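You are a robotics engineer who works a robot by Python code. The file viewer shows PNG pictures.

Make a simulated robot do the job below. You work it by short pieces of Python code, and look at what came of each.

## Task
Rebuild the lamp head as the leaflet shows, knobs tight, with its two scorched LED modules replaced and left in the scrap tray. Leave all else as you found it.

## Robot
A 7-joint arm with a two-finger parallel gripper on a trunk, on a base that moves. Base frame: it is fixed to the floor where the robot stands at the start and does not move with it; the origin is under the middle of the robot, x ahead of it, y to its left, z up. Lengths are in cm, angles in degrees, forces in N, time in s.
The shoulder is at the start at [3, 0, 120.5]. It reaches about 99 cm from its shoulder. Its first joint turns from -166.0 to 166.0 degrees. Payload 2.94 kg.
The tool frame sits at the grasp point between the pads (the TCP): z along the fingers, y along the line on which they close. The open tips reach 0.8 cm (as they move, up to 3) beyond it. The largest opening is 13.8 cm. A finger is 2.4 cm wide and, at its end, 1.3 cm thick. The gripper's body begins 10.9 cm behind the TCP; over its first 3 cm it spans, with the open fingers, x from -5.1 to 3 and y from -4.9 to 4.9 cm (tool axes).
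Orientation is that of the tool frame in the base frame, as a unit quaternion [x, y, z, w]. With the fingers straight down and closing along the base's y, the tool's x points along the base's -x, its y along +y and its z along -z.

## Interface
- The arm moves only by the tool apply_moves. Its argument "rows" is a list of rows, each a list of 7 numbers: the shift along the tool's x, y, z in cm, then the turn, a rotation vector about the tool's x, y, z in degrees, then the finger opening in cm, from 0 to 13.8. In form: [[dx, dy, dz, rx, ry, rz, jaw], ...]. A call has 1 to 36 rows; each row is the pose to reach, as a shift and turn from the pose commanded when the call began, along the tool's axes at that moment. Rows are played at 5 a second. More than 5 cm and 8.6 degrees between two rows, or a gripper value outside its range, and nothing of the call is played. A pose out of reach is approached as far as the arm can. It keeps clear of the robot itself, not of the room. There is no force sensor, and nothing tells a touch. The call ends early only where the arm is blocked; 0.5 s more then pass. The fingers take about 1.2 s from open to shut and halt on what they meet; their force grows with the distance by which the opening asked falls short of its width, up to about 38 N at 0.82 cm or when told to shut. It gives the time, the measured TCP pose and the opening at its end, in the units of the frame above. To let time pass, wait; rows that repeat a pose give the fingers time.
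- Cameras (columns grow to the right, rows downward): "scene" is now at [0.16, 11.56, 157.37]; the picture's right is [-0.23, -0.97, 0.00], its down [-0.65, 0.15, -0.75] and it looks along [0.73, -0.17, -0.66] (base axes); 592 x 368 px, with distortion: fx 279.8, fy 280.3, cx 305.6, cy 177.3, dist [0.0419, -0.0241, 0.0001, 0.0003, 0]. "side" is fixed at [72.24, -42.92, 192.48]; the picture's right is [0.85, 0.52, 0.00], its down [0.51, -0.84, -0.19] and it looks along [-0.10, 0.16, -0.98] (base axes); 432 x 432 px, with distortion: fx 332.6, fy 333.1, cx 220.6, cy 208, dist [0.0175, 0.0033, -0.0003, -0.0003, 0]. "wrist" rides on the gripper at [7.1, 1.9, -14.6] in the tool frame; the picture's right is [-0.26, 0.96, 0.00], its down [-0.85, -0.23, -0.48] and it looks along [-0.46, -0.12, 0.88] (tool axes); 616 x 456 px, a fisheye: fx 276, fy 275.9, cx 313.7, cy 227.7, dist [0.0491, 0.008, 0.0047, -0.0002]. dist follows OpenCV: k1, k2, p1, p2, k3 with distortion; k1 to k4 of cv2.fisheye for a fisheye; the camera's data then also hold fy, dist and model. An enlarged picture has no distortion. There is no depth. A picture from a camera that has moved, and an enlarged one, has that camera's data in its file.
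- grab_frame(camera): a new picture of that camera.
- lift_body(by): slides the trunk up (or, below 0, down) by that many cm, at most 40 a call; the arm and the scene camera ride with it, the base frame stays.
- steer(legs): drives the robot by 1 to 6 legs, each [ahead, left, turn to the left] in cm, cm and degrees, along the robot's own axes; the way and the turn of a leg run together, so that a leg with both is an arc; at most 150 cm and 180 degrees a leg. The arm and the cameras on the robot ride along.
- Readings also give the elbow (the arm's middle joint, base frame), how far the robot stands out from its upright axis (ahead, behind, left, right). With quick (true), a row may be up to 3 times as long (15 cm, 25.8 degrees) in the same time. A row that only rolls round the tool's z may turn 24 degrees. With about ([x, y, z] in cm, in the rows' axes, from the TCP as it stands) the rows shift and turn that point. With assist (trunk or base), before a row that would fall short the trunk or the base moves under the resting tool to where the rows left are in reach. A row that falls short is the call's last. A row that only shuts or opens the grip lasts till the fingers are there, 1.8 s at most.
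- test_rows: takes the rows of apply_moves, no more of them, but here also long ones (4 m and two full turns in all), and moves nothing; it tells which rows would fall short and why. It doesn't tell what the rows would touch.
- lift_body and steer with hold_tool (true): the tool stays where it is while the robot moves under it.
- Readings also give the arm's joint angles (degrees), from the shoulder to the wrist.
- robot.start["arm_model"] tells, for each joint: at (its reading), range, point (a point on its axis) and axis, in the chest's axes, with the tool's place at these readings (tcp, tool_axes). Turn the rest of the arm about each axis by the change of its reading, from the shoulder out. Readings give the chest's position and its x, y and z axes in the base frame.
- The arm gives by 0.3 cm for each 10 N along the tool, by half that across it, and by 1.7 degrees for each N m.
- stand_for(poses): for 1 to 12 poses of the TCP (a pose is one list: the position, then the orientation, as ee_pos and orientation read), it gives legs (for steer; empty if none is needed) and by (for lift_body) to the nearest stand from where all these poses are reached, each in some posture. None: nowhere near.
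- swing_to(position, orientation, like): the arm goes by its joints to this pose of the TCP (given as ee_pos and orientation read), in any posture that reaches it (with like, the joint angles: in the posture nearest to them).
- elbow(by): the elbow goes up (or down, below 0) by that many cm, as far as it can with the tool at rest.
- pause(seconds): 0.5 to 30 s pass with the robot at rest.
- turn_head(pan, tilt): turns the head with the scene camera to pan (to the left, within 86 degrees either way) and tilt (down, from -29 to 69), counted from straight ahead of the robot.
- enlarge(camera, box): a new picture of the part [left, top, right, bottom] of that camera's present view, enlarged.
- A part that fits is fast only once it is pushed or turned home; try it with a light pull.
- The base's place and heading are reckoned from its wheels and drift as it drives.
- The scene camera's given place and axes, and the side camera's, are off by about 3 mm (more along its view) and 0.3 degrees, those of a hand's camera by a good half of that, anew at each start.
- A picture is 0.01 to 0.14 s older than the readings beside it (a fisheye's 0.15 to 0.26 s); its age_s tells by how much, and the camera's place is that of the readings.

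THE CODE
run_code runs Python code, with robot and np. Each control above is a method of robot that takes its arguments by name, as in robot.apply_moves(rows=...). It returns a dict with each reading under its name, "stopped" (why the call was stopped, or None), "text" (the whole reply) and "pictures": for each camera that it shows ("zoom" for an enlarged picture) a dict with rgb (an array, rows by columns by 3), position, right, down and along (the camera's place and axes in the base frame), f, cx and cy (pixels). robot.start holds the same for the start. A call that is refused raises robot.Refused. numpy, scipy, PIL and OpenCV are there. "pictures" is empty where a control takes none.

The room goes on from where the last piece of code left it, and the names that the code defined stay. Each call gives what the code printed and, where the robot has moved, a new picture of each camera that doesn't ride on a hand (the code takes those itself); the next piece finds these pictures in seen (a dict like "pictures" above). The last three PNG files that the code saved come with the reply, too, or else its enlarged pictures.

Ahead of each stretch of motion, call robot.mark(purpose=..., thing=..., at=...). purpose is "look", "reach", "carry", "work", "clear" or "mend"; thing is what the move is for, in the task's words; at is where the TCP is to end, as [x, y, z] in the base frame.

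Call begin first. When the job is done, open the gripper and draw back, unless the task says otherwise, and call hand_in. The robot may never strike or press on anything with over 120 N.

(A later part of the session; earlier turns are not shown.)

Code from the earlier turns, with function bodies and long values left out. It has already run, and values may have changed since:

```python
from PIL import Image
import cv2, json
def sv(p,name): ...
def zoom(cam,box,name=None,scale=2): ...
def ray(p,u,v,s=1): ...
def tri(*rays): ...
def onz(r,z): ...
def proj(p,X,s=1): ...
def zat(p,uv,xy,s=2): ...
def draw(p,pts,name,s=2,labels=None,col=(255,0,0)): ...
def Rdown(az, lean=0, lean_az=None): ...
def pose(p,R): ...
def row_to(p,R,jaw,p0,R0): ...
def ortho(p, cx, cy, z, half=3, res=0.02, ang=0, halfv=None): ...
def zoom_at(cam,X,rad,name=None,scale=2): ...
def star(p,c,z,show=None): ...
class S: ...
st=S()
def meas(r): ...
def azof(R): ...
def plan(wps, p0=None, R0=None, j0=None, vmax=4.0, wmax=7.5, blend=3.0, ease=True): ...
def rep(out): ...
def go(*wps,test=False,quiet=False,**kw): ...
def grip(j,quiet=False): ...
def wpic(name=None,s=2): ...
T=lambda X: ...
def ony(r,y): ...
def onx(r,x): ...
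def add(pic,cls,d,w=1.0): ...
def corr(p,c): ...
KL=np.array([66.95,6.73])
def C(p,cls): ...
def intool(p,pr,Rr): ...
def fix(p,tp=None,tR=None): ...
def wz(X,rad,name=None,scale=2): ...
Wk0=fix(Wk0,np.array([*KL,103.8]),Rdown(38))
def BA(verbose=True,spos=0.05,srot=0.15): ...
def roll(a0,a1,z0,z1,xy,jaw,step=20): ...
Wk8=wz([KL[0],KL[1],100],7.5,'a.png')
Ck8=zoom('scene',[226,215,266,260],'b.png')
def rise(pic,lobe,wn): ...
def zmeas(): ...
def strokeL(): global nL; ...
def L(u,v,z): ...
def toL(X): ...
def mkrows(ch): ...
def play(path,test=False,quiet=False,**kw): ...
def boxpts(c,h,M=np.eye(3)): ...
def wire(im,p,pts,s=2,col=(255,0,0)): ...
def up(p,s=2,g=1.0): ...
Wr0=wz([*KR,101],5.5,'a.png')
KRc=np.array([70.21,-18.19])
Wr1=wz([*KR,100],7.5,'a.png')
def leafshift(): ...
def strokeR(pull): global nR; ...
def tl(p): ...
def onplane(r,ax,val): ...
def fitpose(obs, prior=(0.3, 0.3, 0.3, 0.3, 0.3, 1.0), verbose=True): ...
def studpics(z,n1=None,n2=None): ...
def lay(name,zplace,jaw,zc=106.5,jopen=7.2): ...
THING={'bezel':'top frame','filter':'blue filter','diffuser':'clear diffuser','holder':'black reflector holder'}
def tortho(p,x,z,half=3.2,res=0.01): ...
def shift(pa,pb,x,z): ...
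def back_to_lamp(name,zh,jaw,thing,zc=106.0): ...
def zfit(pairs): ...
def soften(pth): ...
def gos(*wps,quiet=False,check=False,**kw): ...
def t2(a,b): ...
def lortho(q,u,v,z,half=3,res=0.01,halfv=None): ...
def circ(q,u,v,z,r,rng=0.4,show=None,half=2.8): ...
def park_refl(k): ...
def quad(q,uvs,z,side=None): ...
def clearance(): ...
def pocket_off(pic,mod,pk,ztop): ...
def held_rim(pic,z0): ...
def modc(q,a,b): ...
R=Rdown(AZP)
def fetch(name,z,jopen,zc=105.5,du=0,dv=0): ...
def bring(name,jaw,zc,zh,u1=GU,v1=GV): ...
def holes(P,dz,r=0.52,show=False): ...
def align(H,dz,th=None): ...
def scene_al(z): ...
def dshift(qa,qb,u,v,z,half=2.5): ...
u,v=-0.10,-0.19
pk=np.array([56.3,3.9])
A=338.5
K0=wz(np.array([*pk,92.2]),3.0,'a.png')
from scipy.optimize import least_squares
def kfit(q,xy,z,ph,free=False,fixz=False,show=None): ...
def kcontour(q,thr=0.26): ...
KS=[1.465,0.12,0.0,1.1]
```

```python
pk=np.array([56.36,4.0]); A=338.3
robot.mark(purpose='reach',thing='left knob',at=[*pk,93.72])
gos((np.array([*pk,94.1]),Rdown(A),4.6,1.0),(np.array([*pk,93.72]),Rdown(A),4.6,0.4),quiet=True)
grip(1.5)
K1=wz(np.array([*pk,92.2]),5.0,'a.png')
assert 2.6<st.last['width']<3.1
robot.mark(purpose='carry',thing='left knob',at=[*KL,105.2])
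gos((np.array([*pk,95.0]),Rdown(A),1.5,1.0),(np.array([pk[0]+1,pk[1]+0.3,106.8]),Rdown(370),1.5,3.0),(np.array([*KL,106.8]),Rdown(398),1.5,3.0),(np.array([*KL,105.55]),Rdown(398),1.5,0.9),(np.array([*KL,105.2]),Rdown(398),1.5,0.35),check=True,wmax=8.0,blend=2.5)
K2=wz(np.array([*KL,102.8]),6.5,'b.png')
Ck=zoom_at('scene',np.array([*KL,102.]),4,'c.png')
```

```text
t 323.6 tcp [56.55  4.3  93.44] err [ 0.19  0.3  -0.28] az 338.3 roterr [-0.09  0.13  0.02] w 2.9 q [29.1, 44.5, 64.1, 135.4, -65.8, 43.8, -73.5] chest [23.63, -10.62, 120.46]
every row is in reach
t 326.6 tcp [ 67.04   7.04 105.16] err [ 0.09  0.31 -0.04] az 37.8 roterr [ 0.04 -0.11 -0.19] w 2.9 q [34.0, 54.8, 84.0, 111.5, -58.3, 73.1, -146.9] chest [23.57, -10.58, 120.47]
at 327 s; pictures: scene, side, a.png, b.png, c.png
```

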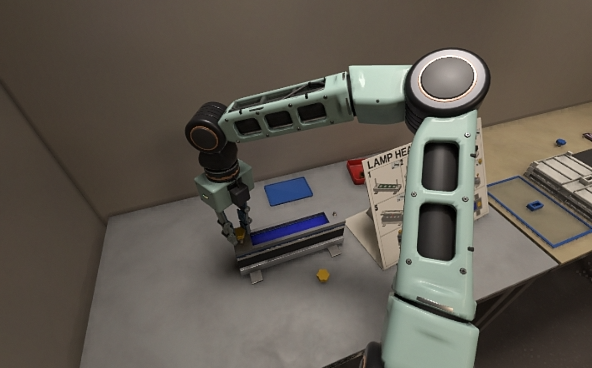

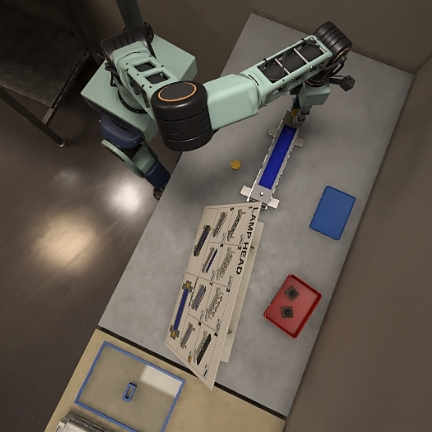

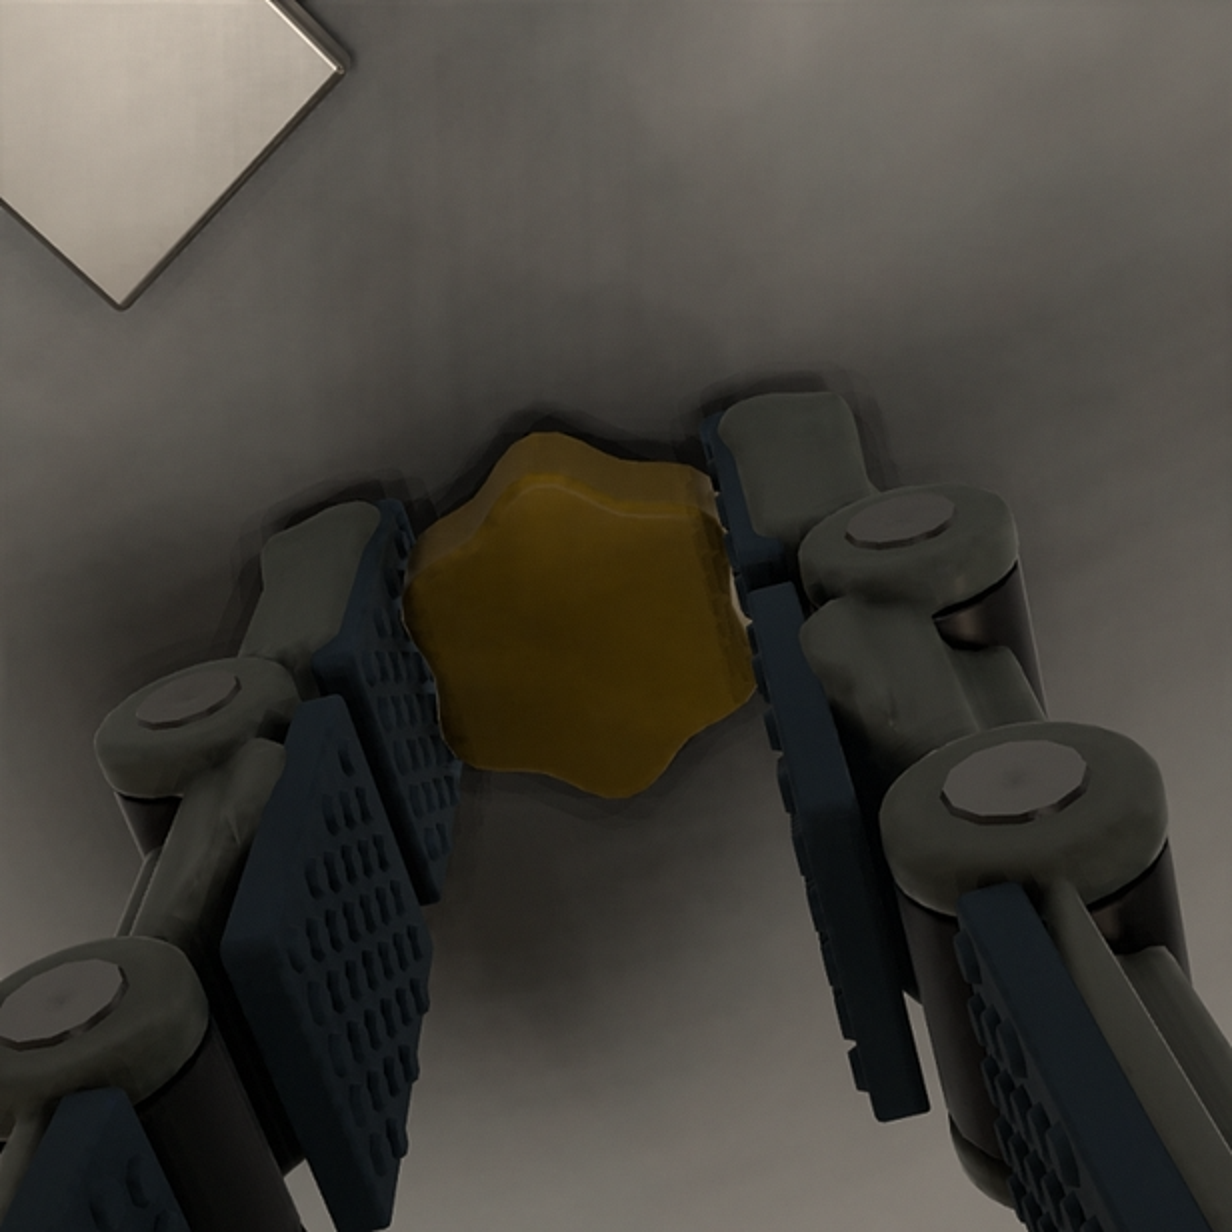

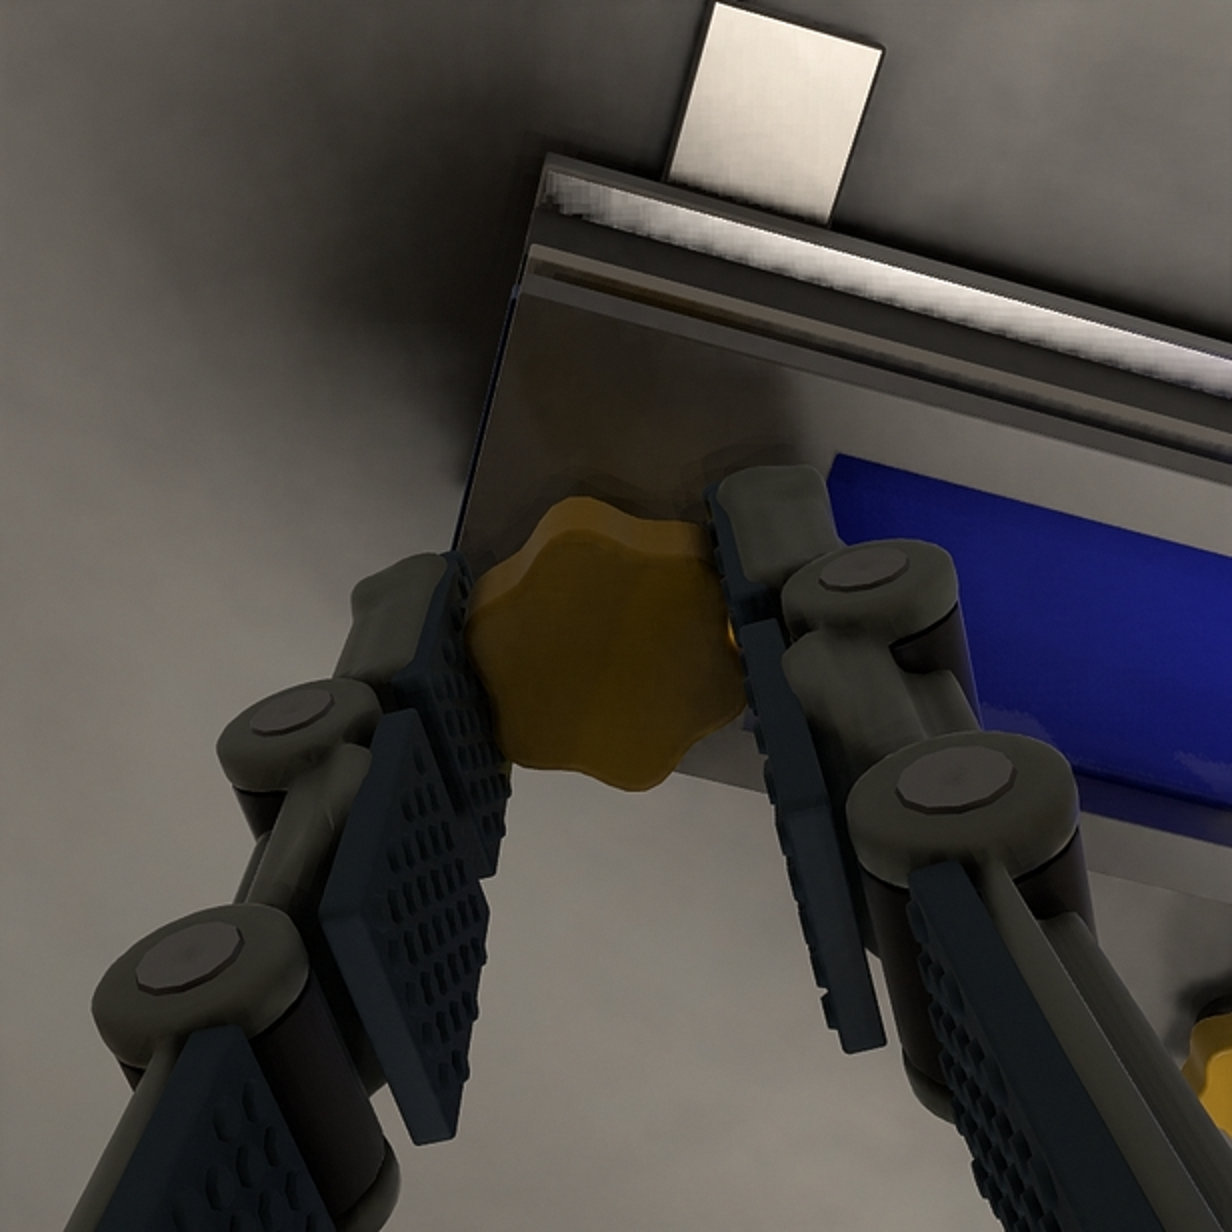

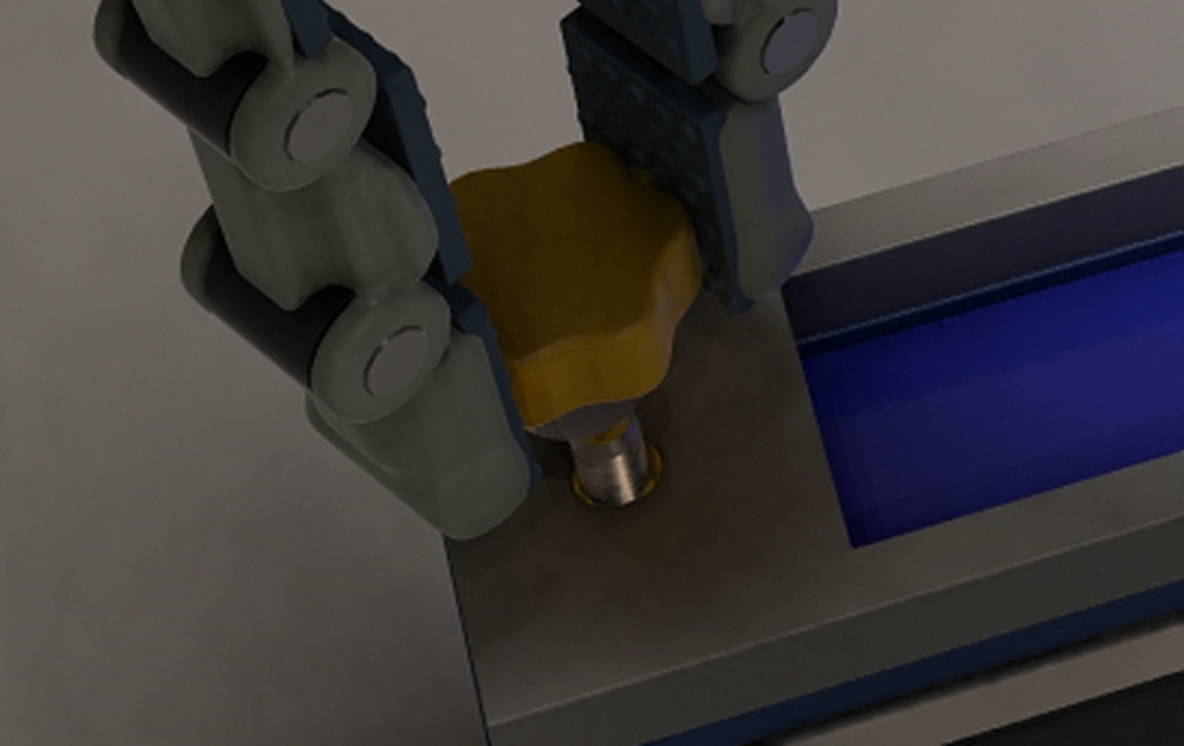

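```python
qa,qb=C(Wk8,'wrist'),C(K2,'wrist')
a=lortho(qa,0,12,99.85,5,0.016); b=lortho(qb,0,12,99.85,5,0.016)
def eq(im): return np.clip(im*(110/np.median(im)),0,255).astype(np.uint8)
Image.fromarray(np.hstack([eq(a),eq(b)])).save('a.png')
a=tortho(Wk8,0,1.5,2.5,0.008); b=tortho(K2,0,1.5,2.5,0.008)
Image.fromarray(np.hstack([eq(a),eq(b)])).save('b.png')
print(dshift(qa,qb,2.2,9.3,99.85,1.3),dshift(qa,qb,2.9,14.6,99.85,1.3))
print(kfit(qa,KL,102.9,38,fixz=True),kfit(qb,KL,103.7,38,fixz=True))
sa=lortho(C(Ck,'scene'),0,12.5,101.2,3,0.008); sb=lortho(C(Ck8,'scene'),0,12.5,101.2,3,0.008)
Image.fromarray(np.hstack([eq(sb),eq(sa)])).save('c.png')
```

```text
[-0.04 -0.07  1.  ] [ 0.02 -0.13  0.98]
(array([ 66.98,   6.7 , 102.9 ,  37.58]), 0.0591) (array([ 67.03,   6.78, 103.7 ,  37.21]), 0.0318)
at 327 s; pictures: a.png, b.png, c.png
```

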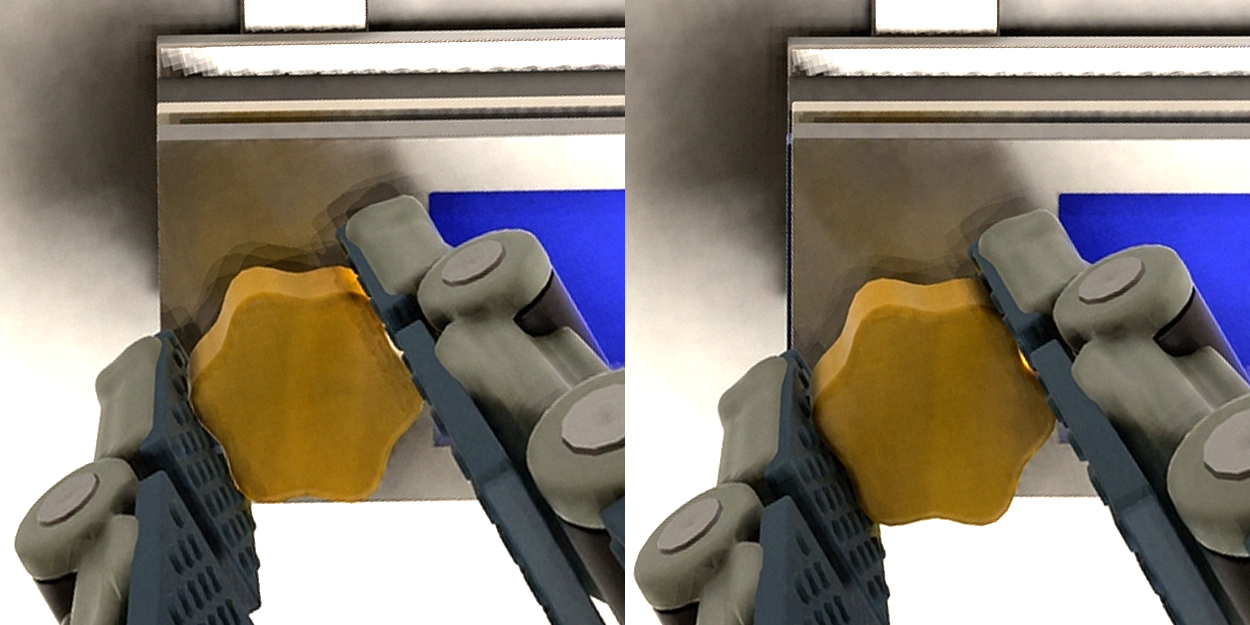

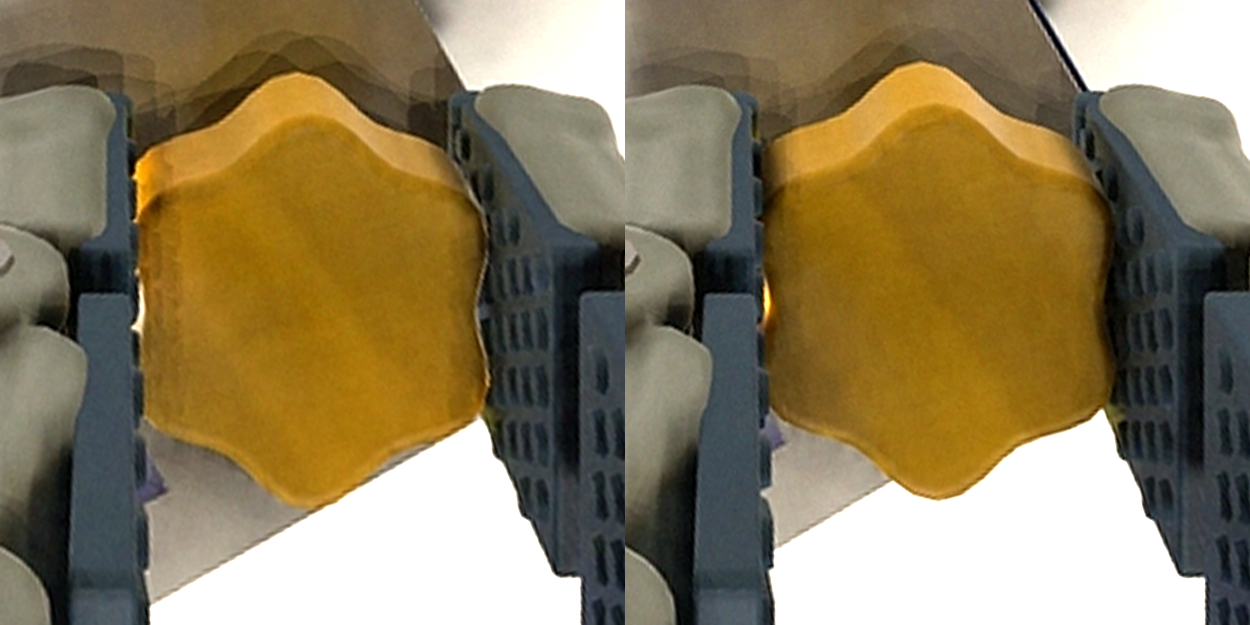

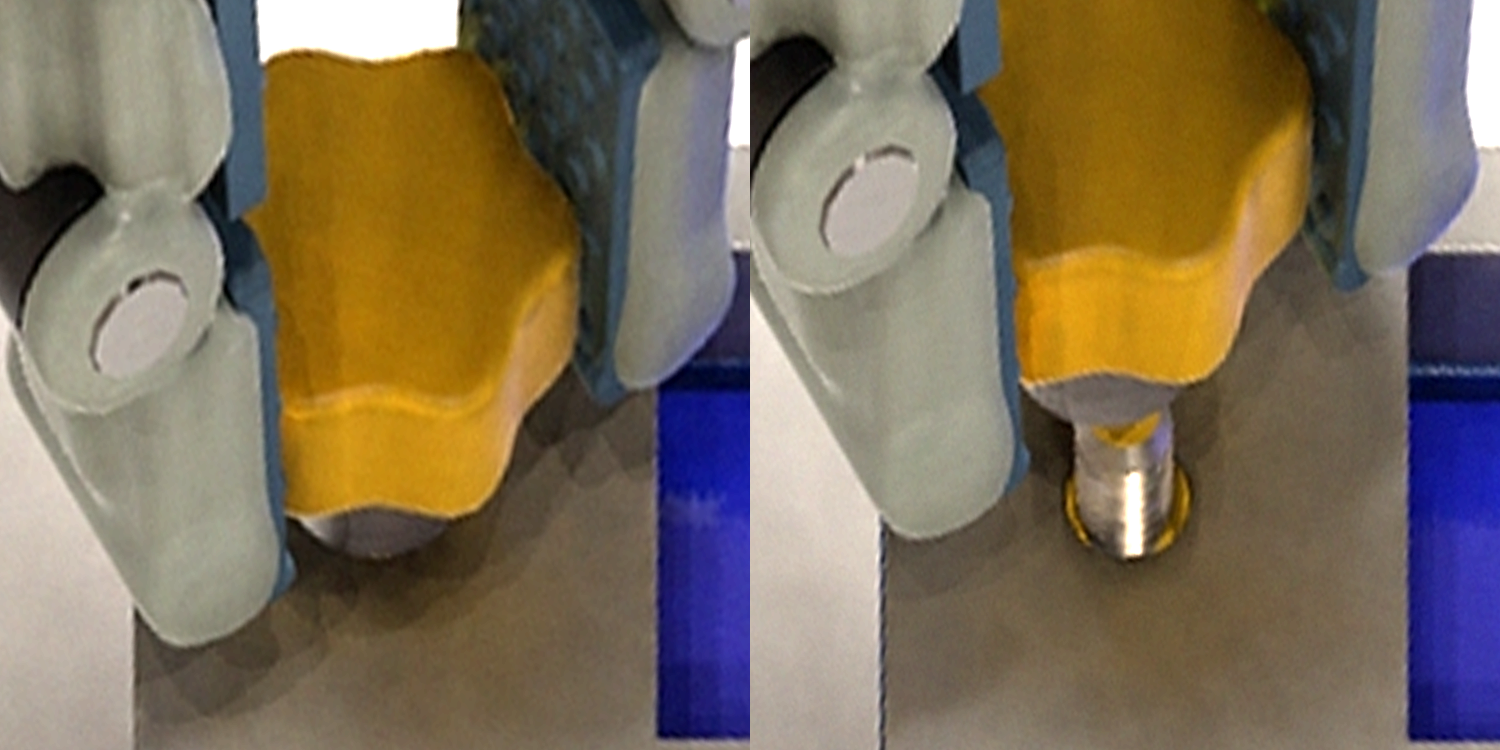

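```python
KL2=KL+(L(-0.06,-0.13,0)-L(0,0,0))[:2]; print(KL2)
R=Rdown(398)
robot.mark(purpose='carry',thing='left knob',at=[*KL2,104.2])
play([(np.array([*KL2,z]),R,1.5) for z in (105.05,104.85,104.65,104.45,104.3,104.22,104.2)])
print(zmeas()-st.p[2])
K3=wz(np.array([*KL,102.8]),6.5,'b.png')
Ck_=zoom_at('scene',np.array([*KL,102.]),4)
sa=lortho(C(Ck_,'scene'),0,12.5,101.2,3,0.008); sb=lortho(C(Ck8,'scene'),0,12.5,101.2,3,0.008)
Image.fromarray(np.hstack([eq(sb),eq(sa)])).save('c.png')
a=tortho(K2,0,1.5,2.5,0.008); b=tortho(K3,0,1.5,2.5,0.008)
Image.fromarray(np.hstack([eq(a),eq(b)])).save('a.png')
```

```text
[66.91  6.59]
t 328.3 tcp [ 66.95   6.72 104.17] err [ 0.04  0.13 -0.03] az 37.8 roterr [-0.03 -0.25 -0.19] w 2.9 q [33.9, 55.2, 82.9, 112.4, -59.3, 71.9, -146.3] chest [23.58, -10.59, 120.47]
0.05000000000001137
at 328 s; pictures: scene, side, b.png, c.png, a.png
```

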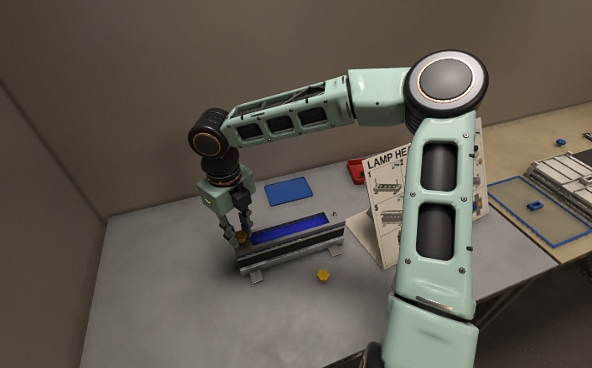

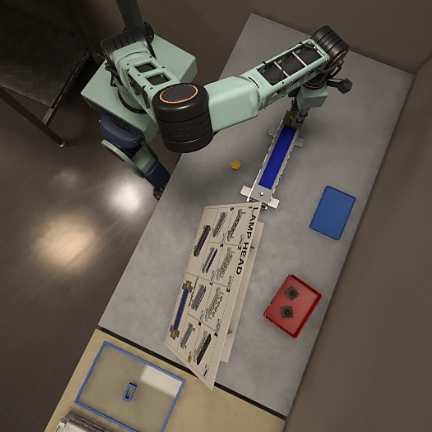

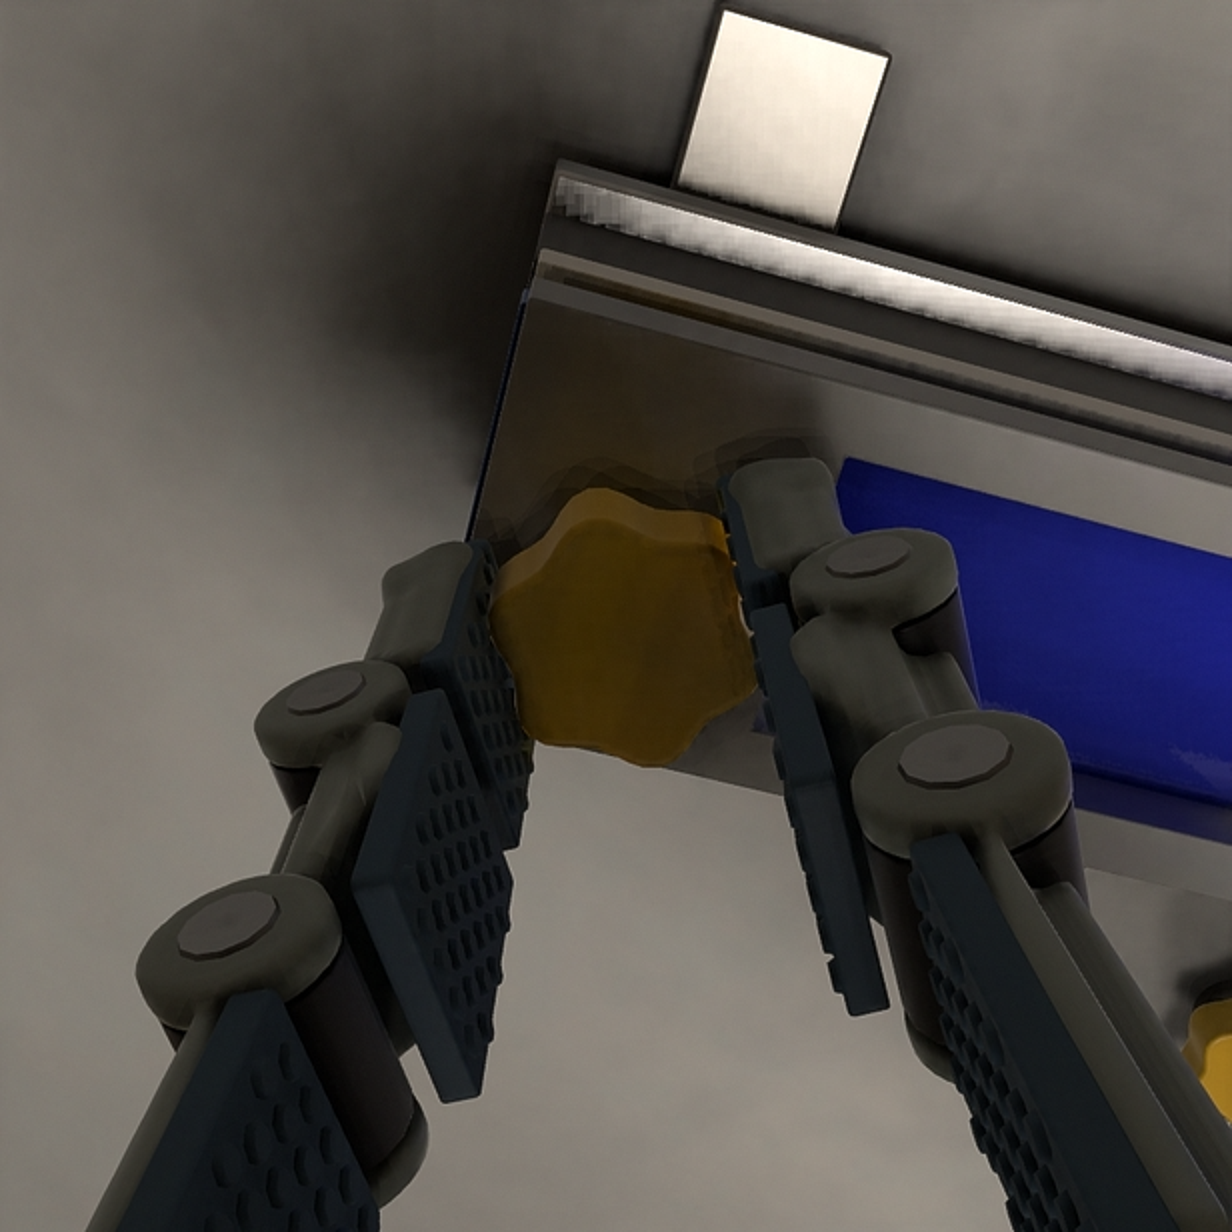

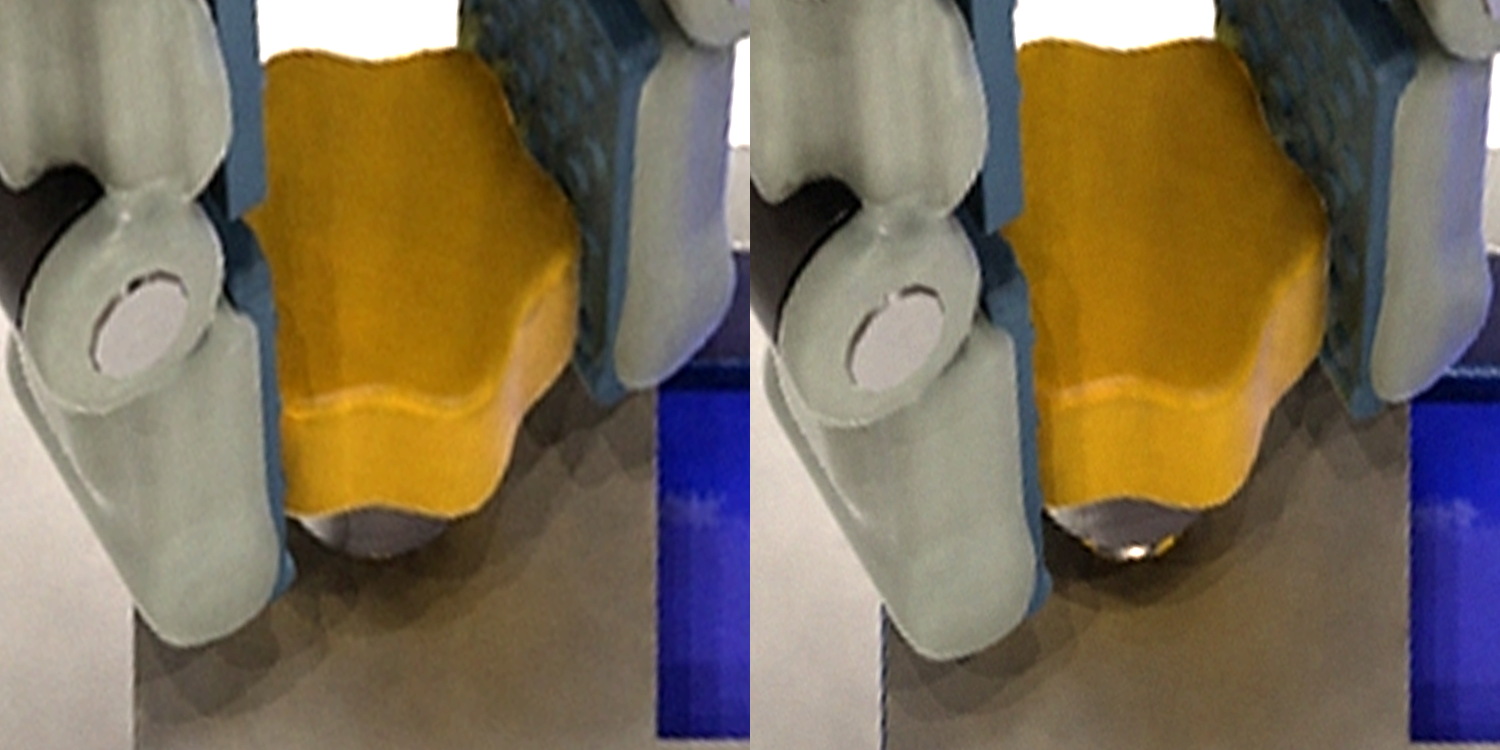

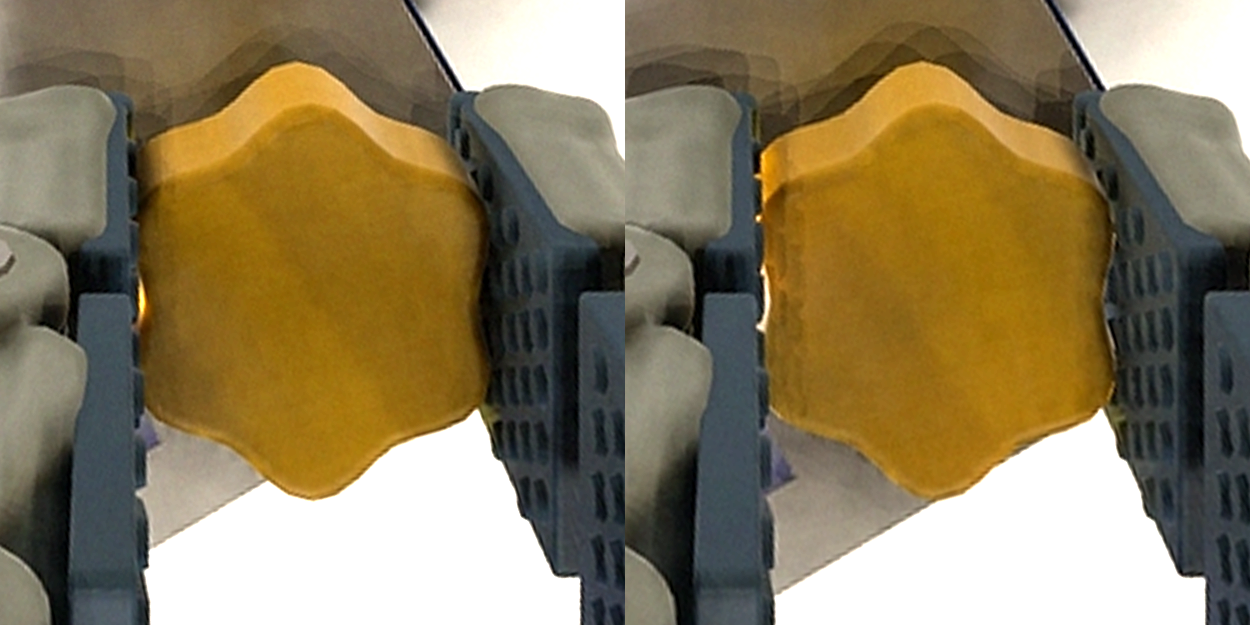

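```python
def rollo(a0,a1,z0,z1,S,e,jaw,step=20):
    pth=roll(a0,a1,z0,z1,S,jaw,step)
    return [(p-e*Rr[:,0],Rr,j) for p,Rr,j in pth]
SL=KL2+0.06*np.array([np.cos(np.radians(38)),np.sin(np.radians(38))])
robot.mark(purpose='work',thing='left knob',at=[*SL,104.02])
pth=rollo(398,38,104.17,104.02,SL,0.06,1.5,step=20)
assert play(pth,test=True)
play(pth)
print(zmeas()-st.p[2])
K4=wz(np.array([*KL,102.8]),6.5)
Ck_2=zoom_at('scene',np.array([*KL,102.]),4)
def kn(pic,v=12.5): return eq(lortho(C(pic,'scene'),0,v,101.2,3,0.01))
Image.fromarray(np.hstack([kn(Ck_),kn(Ck_2)])).save('c.png')
a=tortho(K3,0,1.5,2.5,0.008); b=tortho(K4,0,1.5,2.5,0.008)
Image.fromarray(np.hstack([eq(a),eq(b)])).save('a.png')
print(dshift(C(Ck_,'scene'),C(Ck_2,'scene'),0.0,12.2,102.8,1.7))
```

```text
would fall short: row 15, 16, 17 (row 15: joint 6, 7 at its end (1 is at the shoulder); short by 0.0 cm and 43.0 degrees; another posture of the arm reaches the last pose; with assist the robot looks for a place from which the rows are in reach)
Traceback (most recent call last):
  File "code113", line 8, in <module>
    assert play(pth,test=True)
           ~~~~^^^^^^^^^^^^^^^
AssertionError
at 328 s; pictures: scene, side
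```

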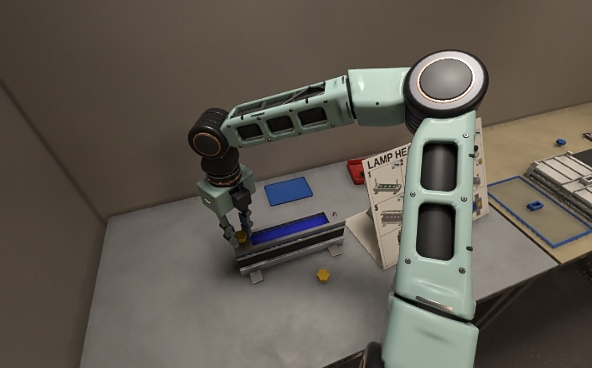

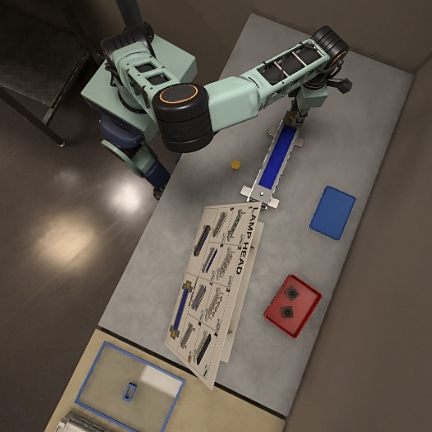

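```python
for a1,stp,e in ((38,20,0.0),(38,18,0.06),(38,18,0.0),(38,15,0.0),(98,20,0.06),(98,22,0.0)):
    print(a1,stp,e,end=' : '); play(rollo(398,a1,104.17,104.02,SL if e else KL2,e,1.5,step=stp),test=True)
print([ (j['range']) for j in robot.start['arm_model']['joints']] if isinstance(robot.start['arm_model'],dict) and 'joints' in robot.start['arm_model'] else robot.start['arm_model'])
```

```text
38 20 0.0 : would fall short: row 15, 16, 17 (row 15: joint 6, 7 at its end (1 is at the shoulder); short by 0.1 cm and 43.0 degrees; another posture of the arm reaches the last pose; with assist the robot looks for a place from which the rows are in reach)
38 18 0.06 : would fall short: row 17, 18, 19 (row 17: joint 6, 7 at its end (1 is at the shoulder); short by 0.1 cm and 36.0 degrees; another posture of the arm reaches the last pose; with assist the robot looks for a place from which the rows are in reach)
38 18 0.0 : would fall short: row 17, 18, 19 (row 17: joint 6, 7 at its end (1 is at the shoulder); short by 0.1 cm and 36.0 degrees; another posture of the arm reaches the last pose; with assist the robot looks for a place from which the rows are in reach)
38 15 0.0 : would fall short: row 20, 21, 22 (row 20: joint 7 at its end (1 is at the shoulder); short by 0.0 cm and 39.0 degrees; another posture of the arm reaches the last pose; with assist the robot looks for a place from which the rows are in reach)
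98 20 0.06 : would fall short: row 15, 16, 17 (row 15: joint 6, 7 at its end (1 is at the shoulder); short by 0.1 cm and 45.0 degrees; another posture of the arm reaches the last pose; with assist the robot looks for a place from which the rows are in reach)
98 22 0.0 : would fall short: row 13, 14, 15 (row 13: joint 7 at its end (1 is at the shoulder); short by 0.1 cm and 49.0 degrees; another posture of the arm reaches the last pose; with assist the robot looks for a place from which the rows are in reach)
{'at': [61.98, 3.84, 26.25, 100.02, -1.75, 76.53, -35.36], 'range': [[-164.0, 164.0], [-84.0, 118.0], [-147.0, 147.0], [2.0, 147.0], [-164.0, 164.0], [-115.0, 115.0], [-172.0, 172.0]], 'point': [[3.0, 0.0, -14.0], [3.0, 0.0, 0.0], [3.34, -0.64, 10.78], [6.91, -4.12, 35.71], [16.38, -10.97, 36.43], [35.25, -24.37, 30.89], [35.25, -24.37, 23.89]], 'axis': [[0.0, 0.0, -1.0], [0.8828, 0.4698, 0.0], [0.0315, -0.0591, 0.9978], [0.5843, 0.811, 0.0296], [0.793, -0.5629, -0.2328], [0.5788, 0.8155, 0.0], [0.0, -0.0001, -1.0]], 'slides': [False, False, False, False, False, False, False], 'tcp': [35.25, -24.37, 3.69], 'tool_axes': [[-1.0, 0.0002, 0.0], [0.0002, 1.0, -0.0001], [0.0, -0.0001, -1.0]]}
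at 328 s; pictures: scene, side
```

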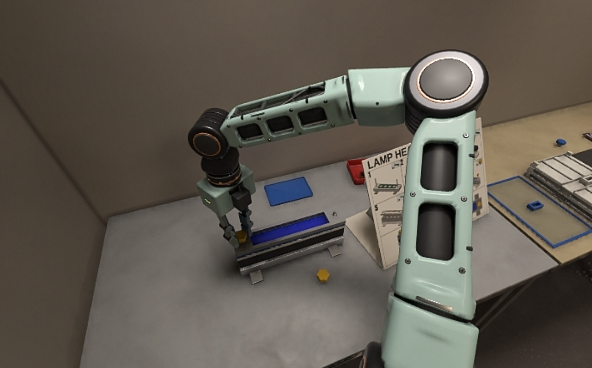

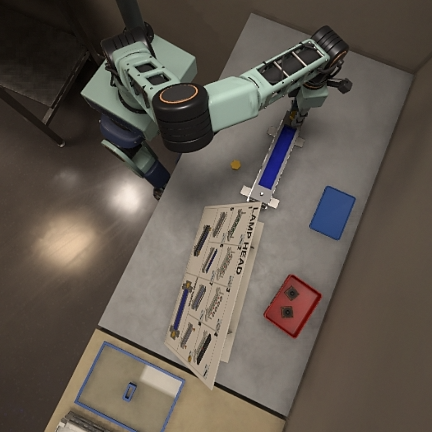

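```python
for a1 in (218,158,138,128,118,108):
    print(a1,end=' : '); play(rollo(398,a1,104.17,104.05,SL,0.06,1.5,step=20),test=True)
rows=mkrows(rollo(398,38,104.17,104.05,SL,0.06,1.5,step=20)); print(np.round(rows,2))
print(robot.test_rows(rows=rows))
```

```text
218 : every row is in reach
158 : every row is in reach
138 : every row is in reach
128 : would fall short: row 15 (row 15: joint 6, 7 at its end (1 is at the shoulder); short by 0.1 cm and 52.0 degrees; another posture of the arm reaches the last pose; with assist the robot looks for a place from which the rows are in reach)
118 : would fall short: row 15, 16 (row 15: joint 7 at its end (1 is at the shoulder); short by 0.0 cm and 47.0 degrees; another posture of the arm reaches the last pose; with assist the robot looks for a place from which the rows are in reach)
108 : would fall short: row 15, 16 (row 15: joint 6, 7 at its end (1 is at the shoulder); short by 0.1 cm and 37.0 degrees; another posture of the arm reaches the last pose; with assist the robot looks for a place from which the rows are in reach)
[[  0.    -0.01   0.03   0.     0.     9.63   1.5 ]
 [  0.01  -0.03   0.04   0.     0.    28.88   1.5 ]
 [  0.02  -0.04   0.05   0.     0.    48.13   1.5 ]
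 [  0.04  -0.06   0.05   0.     0.    67.38   1.5 ]
 [  0.06  -0.06   0.06   0.     0.    86.63   1.5 ]
 [  0.08  -0.06   0.07   0.     0.   105.88   1.5 ]
 [  0.09  -0.05   0.07   0.     0.   125.13   1.5 ]
 [  0.11  -0.03   0.08   0.     0.   144.39   1.5 ]
 [  0.12  -0.02   0.08   0.     0.   163.64   1.5 ]
 [  0.12   0.     0.09   0.     0.   182.89   1.5 ]
 [  0.12   0.02   0.1    0.     0.   202.14   1.5 ]
 [  0.11   0.04   0.1    0.     0.   221.39   1.5 ]
 [  0.09   0.05   0.11   0.     0.   240.64   1.5 ]
 [  0.07   0.06   0.12   0.     0.   259.89   1.5 ]
 [  0.05   0.06   0.12   0.     0.   -80.86   1.5 ]
 [  0.03   0.05   0.13   0.     0.   -61.6    1.5 ]
 [  0.02   0.04   0.14   0.     0.   -42.35   1.5 ]
 [  0.     0.02   0.14   0.     0.   -23.1    1.5 ]
 [  0.     0.     0.15   0.     0.    -3.85   1.5 ]
 [  0.     0.     0.15   0.     0.     0.     1.5 ]]
{'stopped': None, 'text': 'would fall short: row 15, 16, 17 (row 15: joint 6, 7 at its end (1 is at the shoulder); short by 0.1 cm and 43.0 degrees; another posture of the arm reaches the last pose; with assist the robot looks for a place from which the rows are in reach)', 'would fall short': 'row 15, 16, 17 (row 15: joint 6, 7 at its end (1 is at the shoulder); short by 0.1 cm and 43.0 degrees; another posture of the arm reaches the last pose; with assist the robot looks for a place from which the rows are in reach)', 'pictures': {}}
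at 328 s; pictures: scene, side
```

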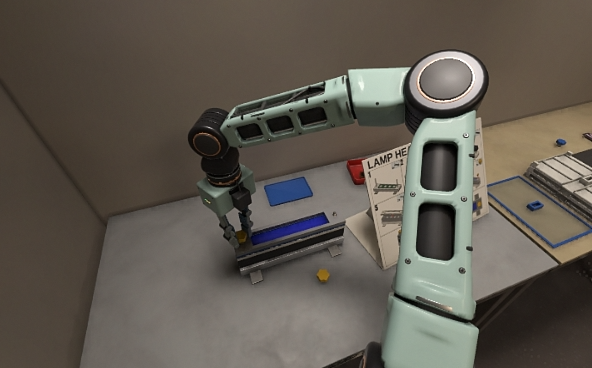

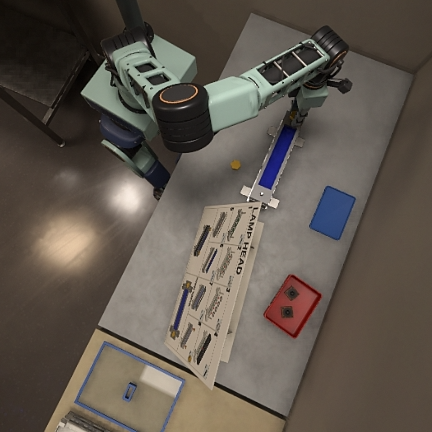

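```python
def mkrows(ch):
    rows=[]; prev=np.zeros(3)
    for p,R,j in ch:
        r=row_to(p,R,j,st.p,st.R); rv=np.array(r[3:6]); n=np.linalg.norm(rv)
        if n>1e-3: cands=[rv,rv/n*(n-360),rv/n*(n+360)]
        else: cands=[rv]+([prev/np.linalg.norm(prev)*360] if np.linalg.norm(prev)>180 else [])
        rv=min(cands,key=lambda c:np.linalg.norm(c-prev))
        prev=rv; rows.append(r[:3]+[float(v) for v in rv]+r[6:])
    return rows
robot.mark(purpose='work',thing='left knob',at=[*SL,104.02])
pth=rollo(398,38,104.17,104.02,SL,0.06,1.5,step=20)
print(np.round(mkrows(pth),2)[-7:])
assert play(pth,test=True)
play(pth)
print(zmeas()-st.p[2])
K4=wz(np.array([*KL,102.8]),6.5)
Ck_2=zoom_at('scene',np.array([*KL,102.]),4)
def kn(pic,v=12.5): return eq(lortho(C(pic,'scene'),0,v,101.2,3,0.01))
Image.fromarray(np.hstack([kn(Ck_),kn(Ck_2)])).save('c.png')
a=tortho(K3,0,1.5,2.5,0.008); b=tortho(K4,0,1.5,2.5,0.008)
Image.fromarray(np.hstack([eq(a),eq(b)])).save('a.png')
print(dshift(C(Ck_,'scene'),C(Ck_2,'scene'),0.0,12.2,102.8,1.7))
```

```text
[[  0.07   0.06   0.14   0.     0.   259.89   1.5 ]
 [  0.05   0.06   0.15  -0.    -0.   279.14   1.5 ]
 [  0.03   0.05   0.15  -0.    -0.   298.4    1.5 ]
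 [  0.02   0.04   0.16  -0.    -0.   317.65   1.5 ]
 [  0.     0.02   0.17  -0.    -0.   336.9    1.5 ]
 [  0.     0.     0.18  -0.    -0.   356.15   1.5 ]
 [  0.     0.     0.18  -0.    -0.   360.     1.5 ]]
every row is in reach
t 332.7 tcp [ 66.82   6.79 104.25] err [-0.09  0.2   0.23] az 38.1 roterr [0.   0.   0.07] w 2.9 q [-15.3, 21.3, 9.4, 112.3, -4.8, 46.7, 169.5] chest [23.56, -10.59, 120.52]
0.10500000000000398
[ 0.01 -0.02  0.81]
at 333 s; pictures: scene, side, c.png, a.png
```

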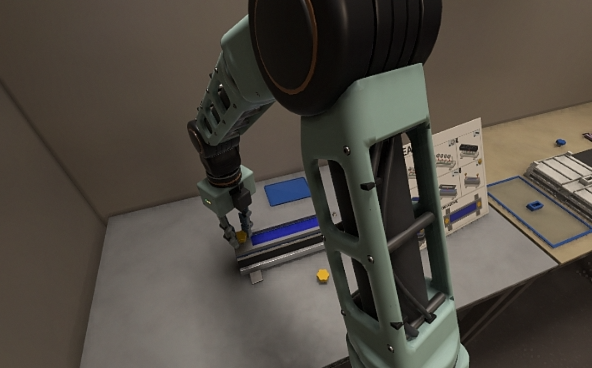

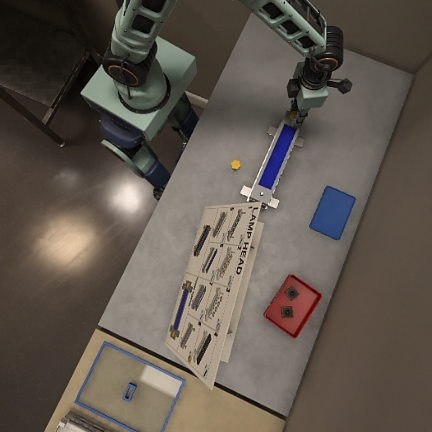

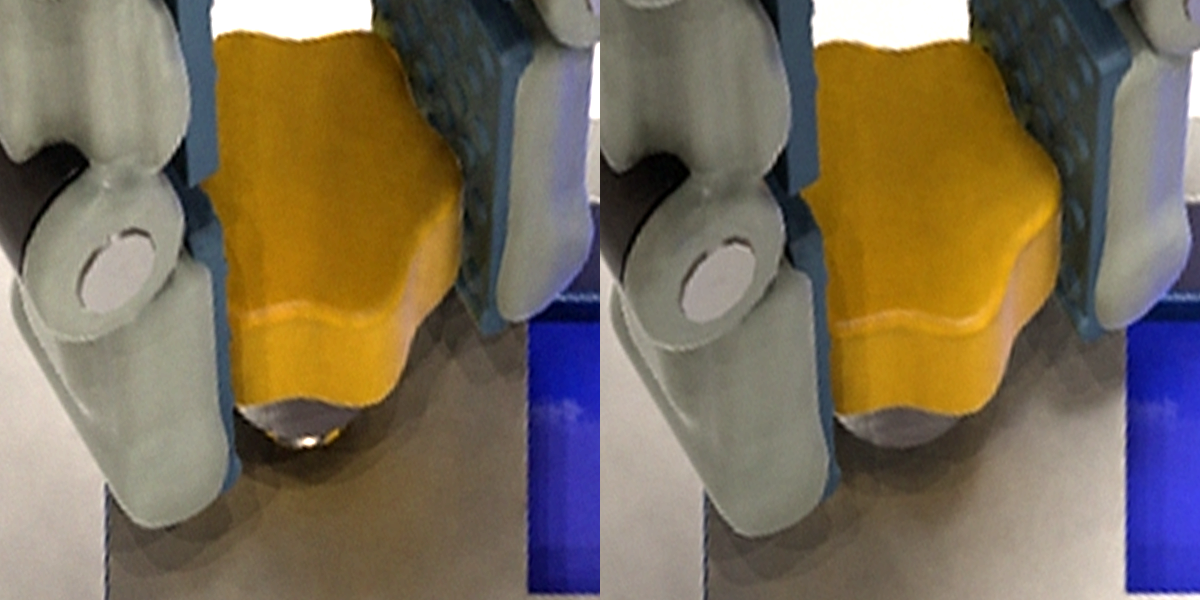

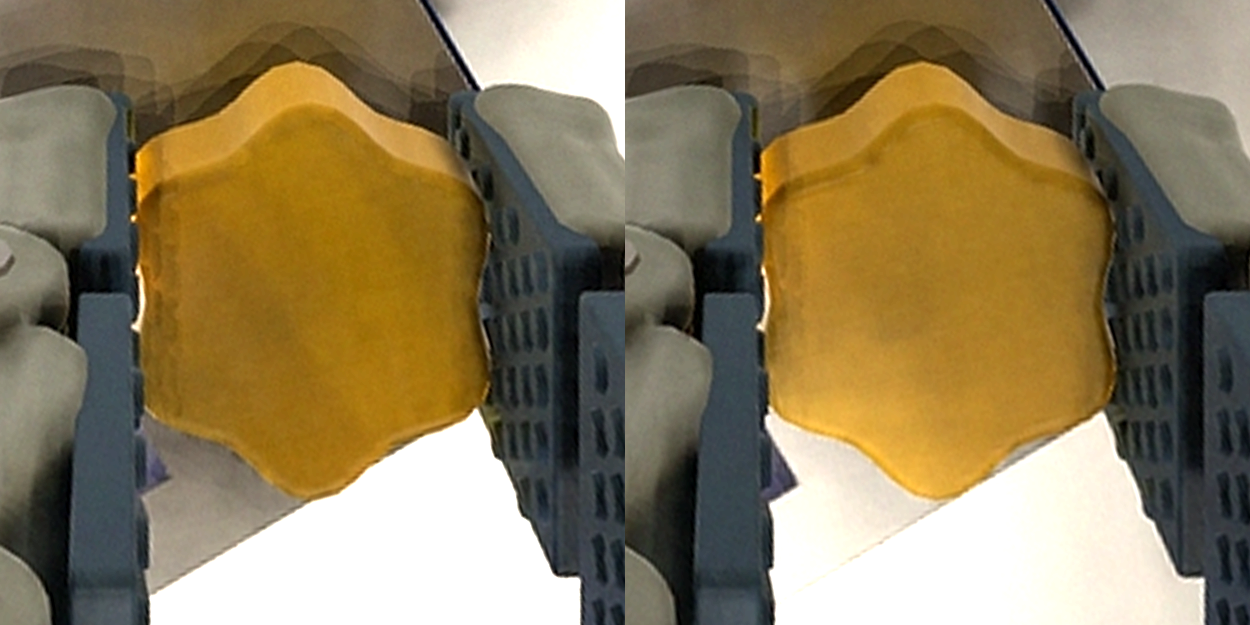

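```python
def kz(pic,S,ph=38,z=102.5,show=None):
    q=C(pic,'scene'); c0=proj(q,np.array([S[0],S[1],z])); 
    f=cv2.GaussianBlur(q['rgb'].astype(np.float32),(0,0),0.8); s=(f[...,0]-f[...,2])/(f.sum(2)+12)
    m=(s>0.3).astype(np.uint8); n,lab=cv2.connectedComponents(m); k=lab[int(c0[1]),int(c0[0])]
    if k==0:
        yy,xx=np.nonzero(m); i=np.argmin((yy-c0[1])**2+(xx-c0[0])**2); k=lab[yy[i],xx[i]]
    cs,_=cv2.findContours((lab==k).astype(np.uint8),cv2.RETR_EXTERNAL,cv2.CHAIN_APPROX_NONE); c=max(cs,key=len)[:,0].astype(float)
    o=np.array(q['position']); D=np.array([ray(q,a,b,1)[1] for a,b in c])
    d=np.array([S[0],S[1]])-o[:2]; d/=np.linalg.norm(d); e=np.array([-d[1],d[0]])
    def res(x):
        zz=x[0]-np.linspace(0.05,1.15,16); t=(zz[None]-o[2])/D[:,2:3]; cc=S+e*x[2]
        X=o[0]+t*D[:,0:1]-cc[0]; Y=o[1]+t*D[:,1:2]-cc[1]; th=np.arctan2(Y,X)-np.radians(x[1])
        return (np.hypot(X,Y)-(1.48+x[3]+0.12*np.cos(6*th))).min(1)
    r=least_squares(res,[z,ph,0,0],loss='cauchy',f_scale=0.08); r=least_squares(res,r.x,loss='cauchy',f_scale=0.012)
    if show:
        im=np.clip(q['rgb']*1.6,0,255).astype(np.uint8).copy()
        for (a,b),ee in zip(c,np.abs(r.fun)): im[int(b),int(a)]=(0,255,0) if ee<0.03 else (255,0,0)
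        Image.fromarray(im).resize((1184,746)).save(show)
    return np.round(r.x,3).tolist(),round(float(np.mean(np.abs(r.fun)<0.03)),2)
SLs=L(0.01,12.51,0)[:2]; SRs=L(0.03,-12.39,0)[:2]
for nm,ph in (('zcL',38),('Fc',38),('Ck1',8),('Ck3',38),('Ck4',38),('Ck5',8),('Ck6',38),('Ck8',38),('Ck_',38),('Ck_2',38)):
    print(nm,kz(globals()[nm],SLs,ph,show={'Fc':'a.png','Ck_2':'b.png'}.get(nm)))
for nm in ('zcR','Cr0','Cr1'): print(nm,kz(globals()[nm],SRs,38))
```

```text
Traceback (most recent call last):
  File "code117", line 23, in <module>
    print(nm,kz(globals()[nm],SLs,ph,show={'Fc':'a.png','Ck_2':'b.png'}.get(nm)))
             ~~^^^^^^^^^^^^^^^^^^^^^^^^^^^^^^^^^^^^^^^^^^^^^^^^^^^^^^^^^^^^^^^^^
  File "code117", line 5, in kz
    m=(s>0.3).astype(np.uint8); n,lab=cv2.connectedComponents(m); k=lab[int(c0[1]),int(c0[0])]
                                                                            ~~^^^
IndexError: index 1 is out of bounds for axis 0 with size 1
at 333 s; pictures: none, as the robot has not moved
```

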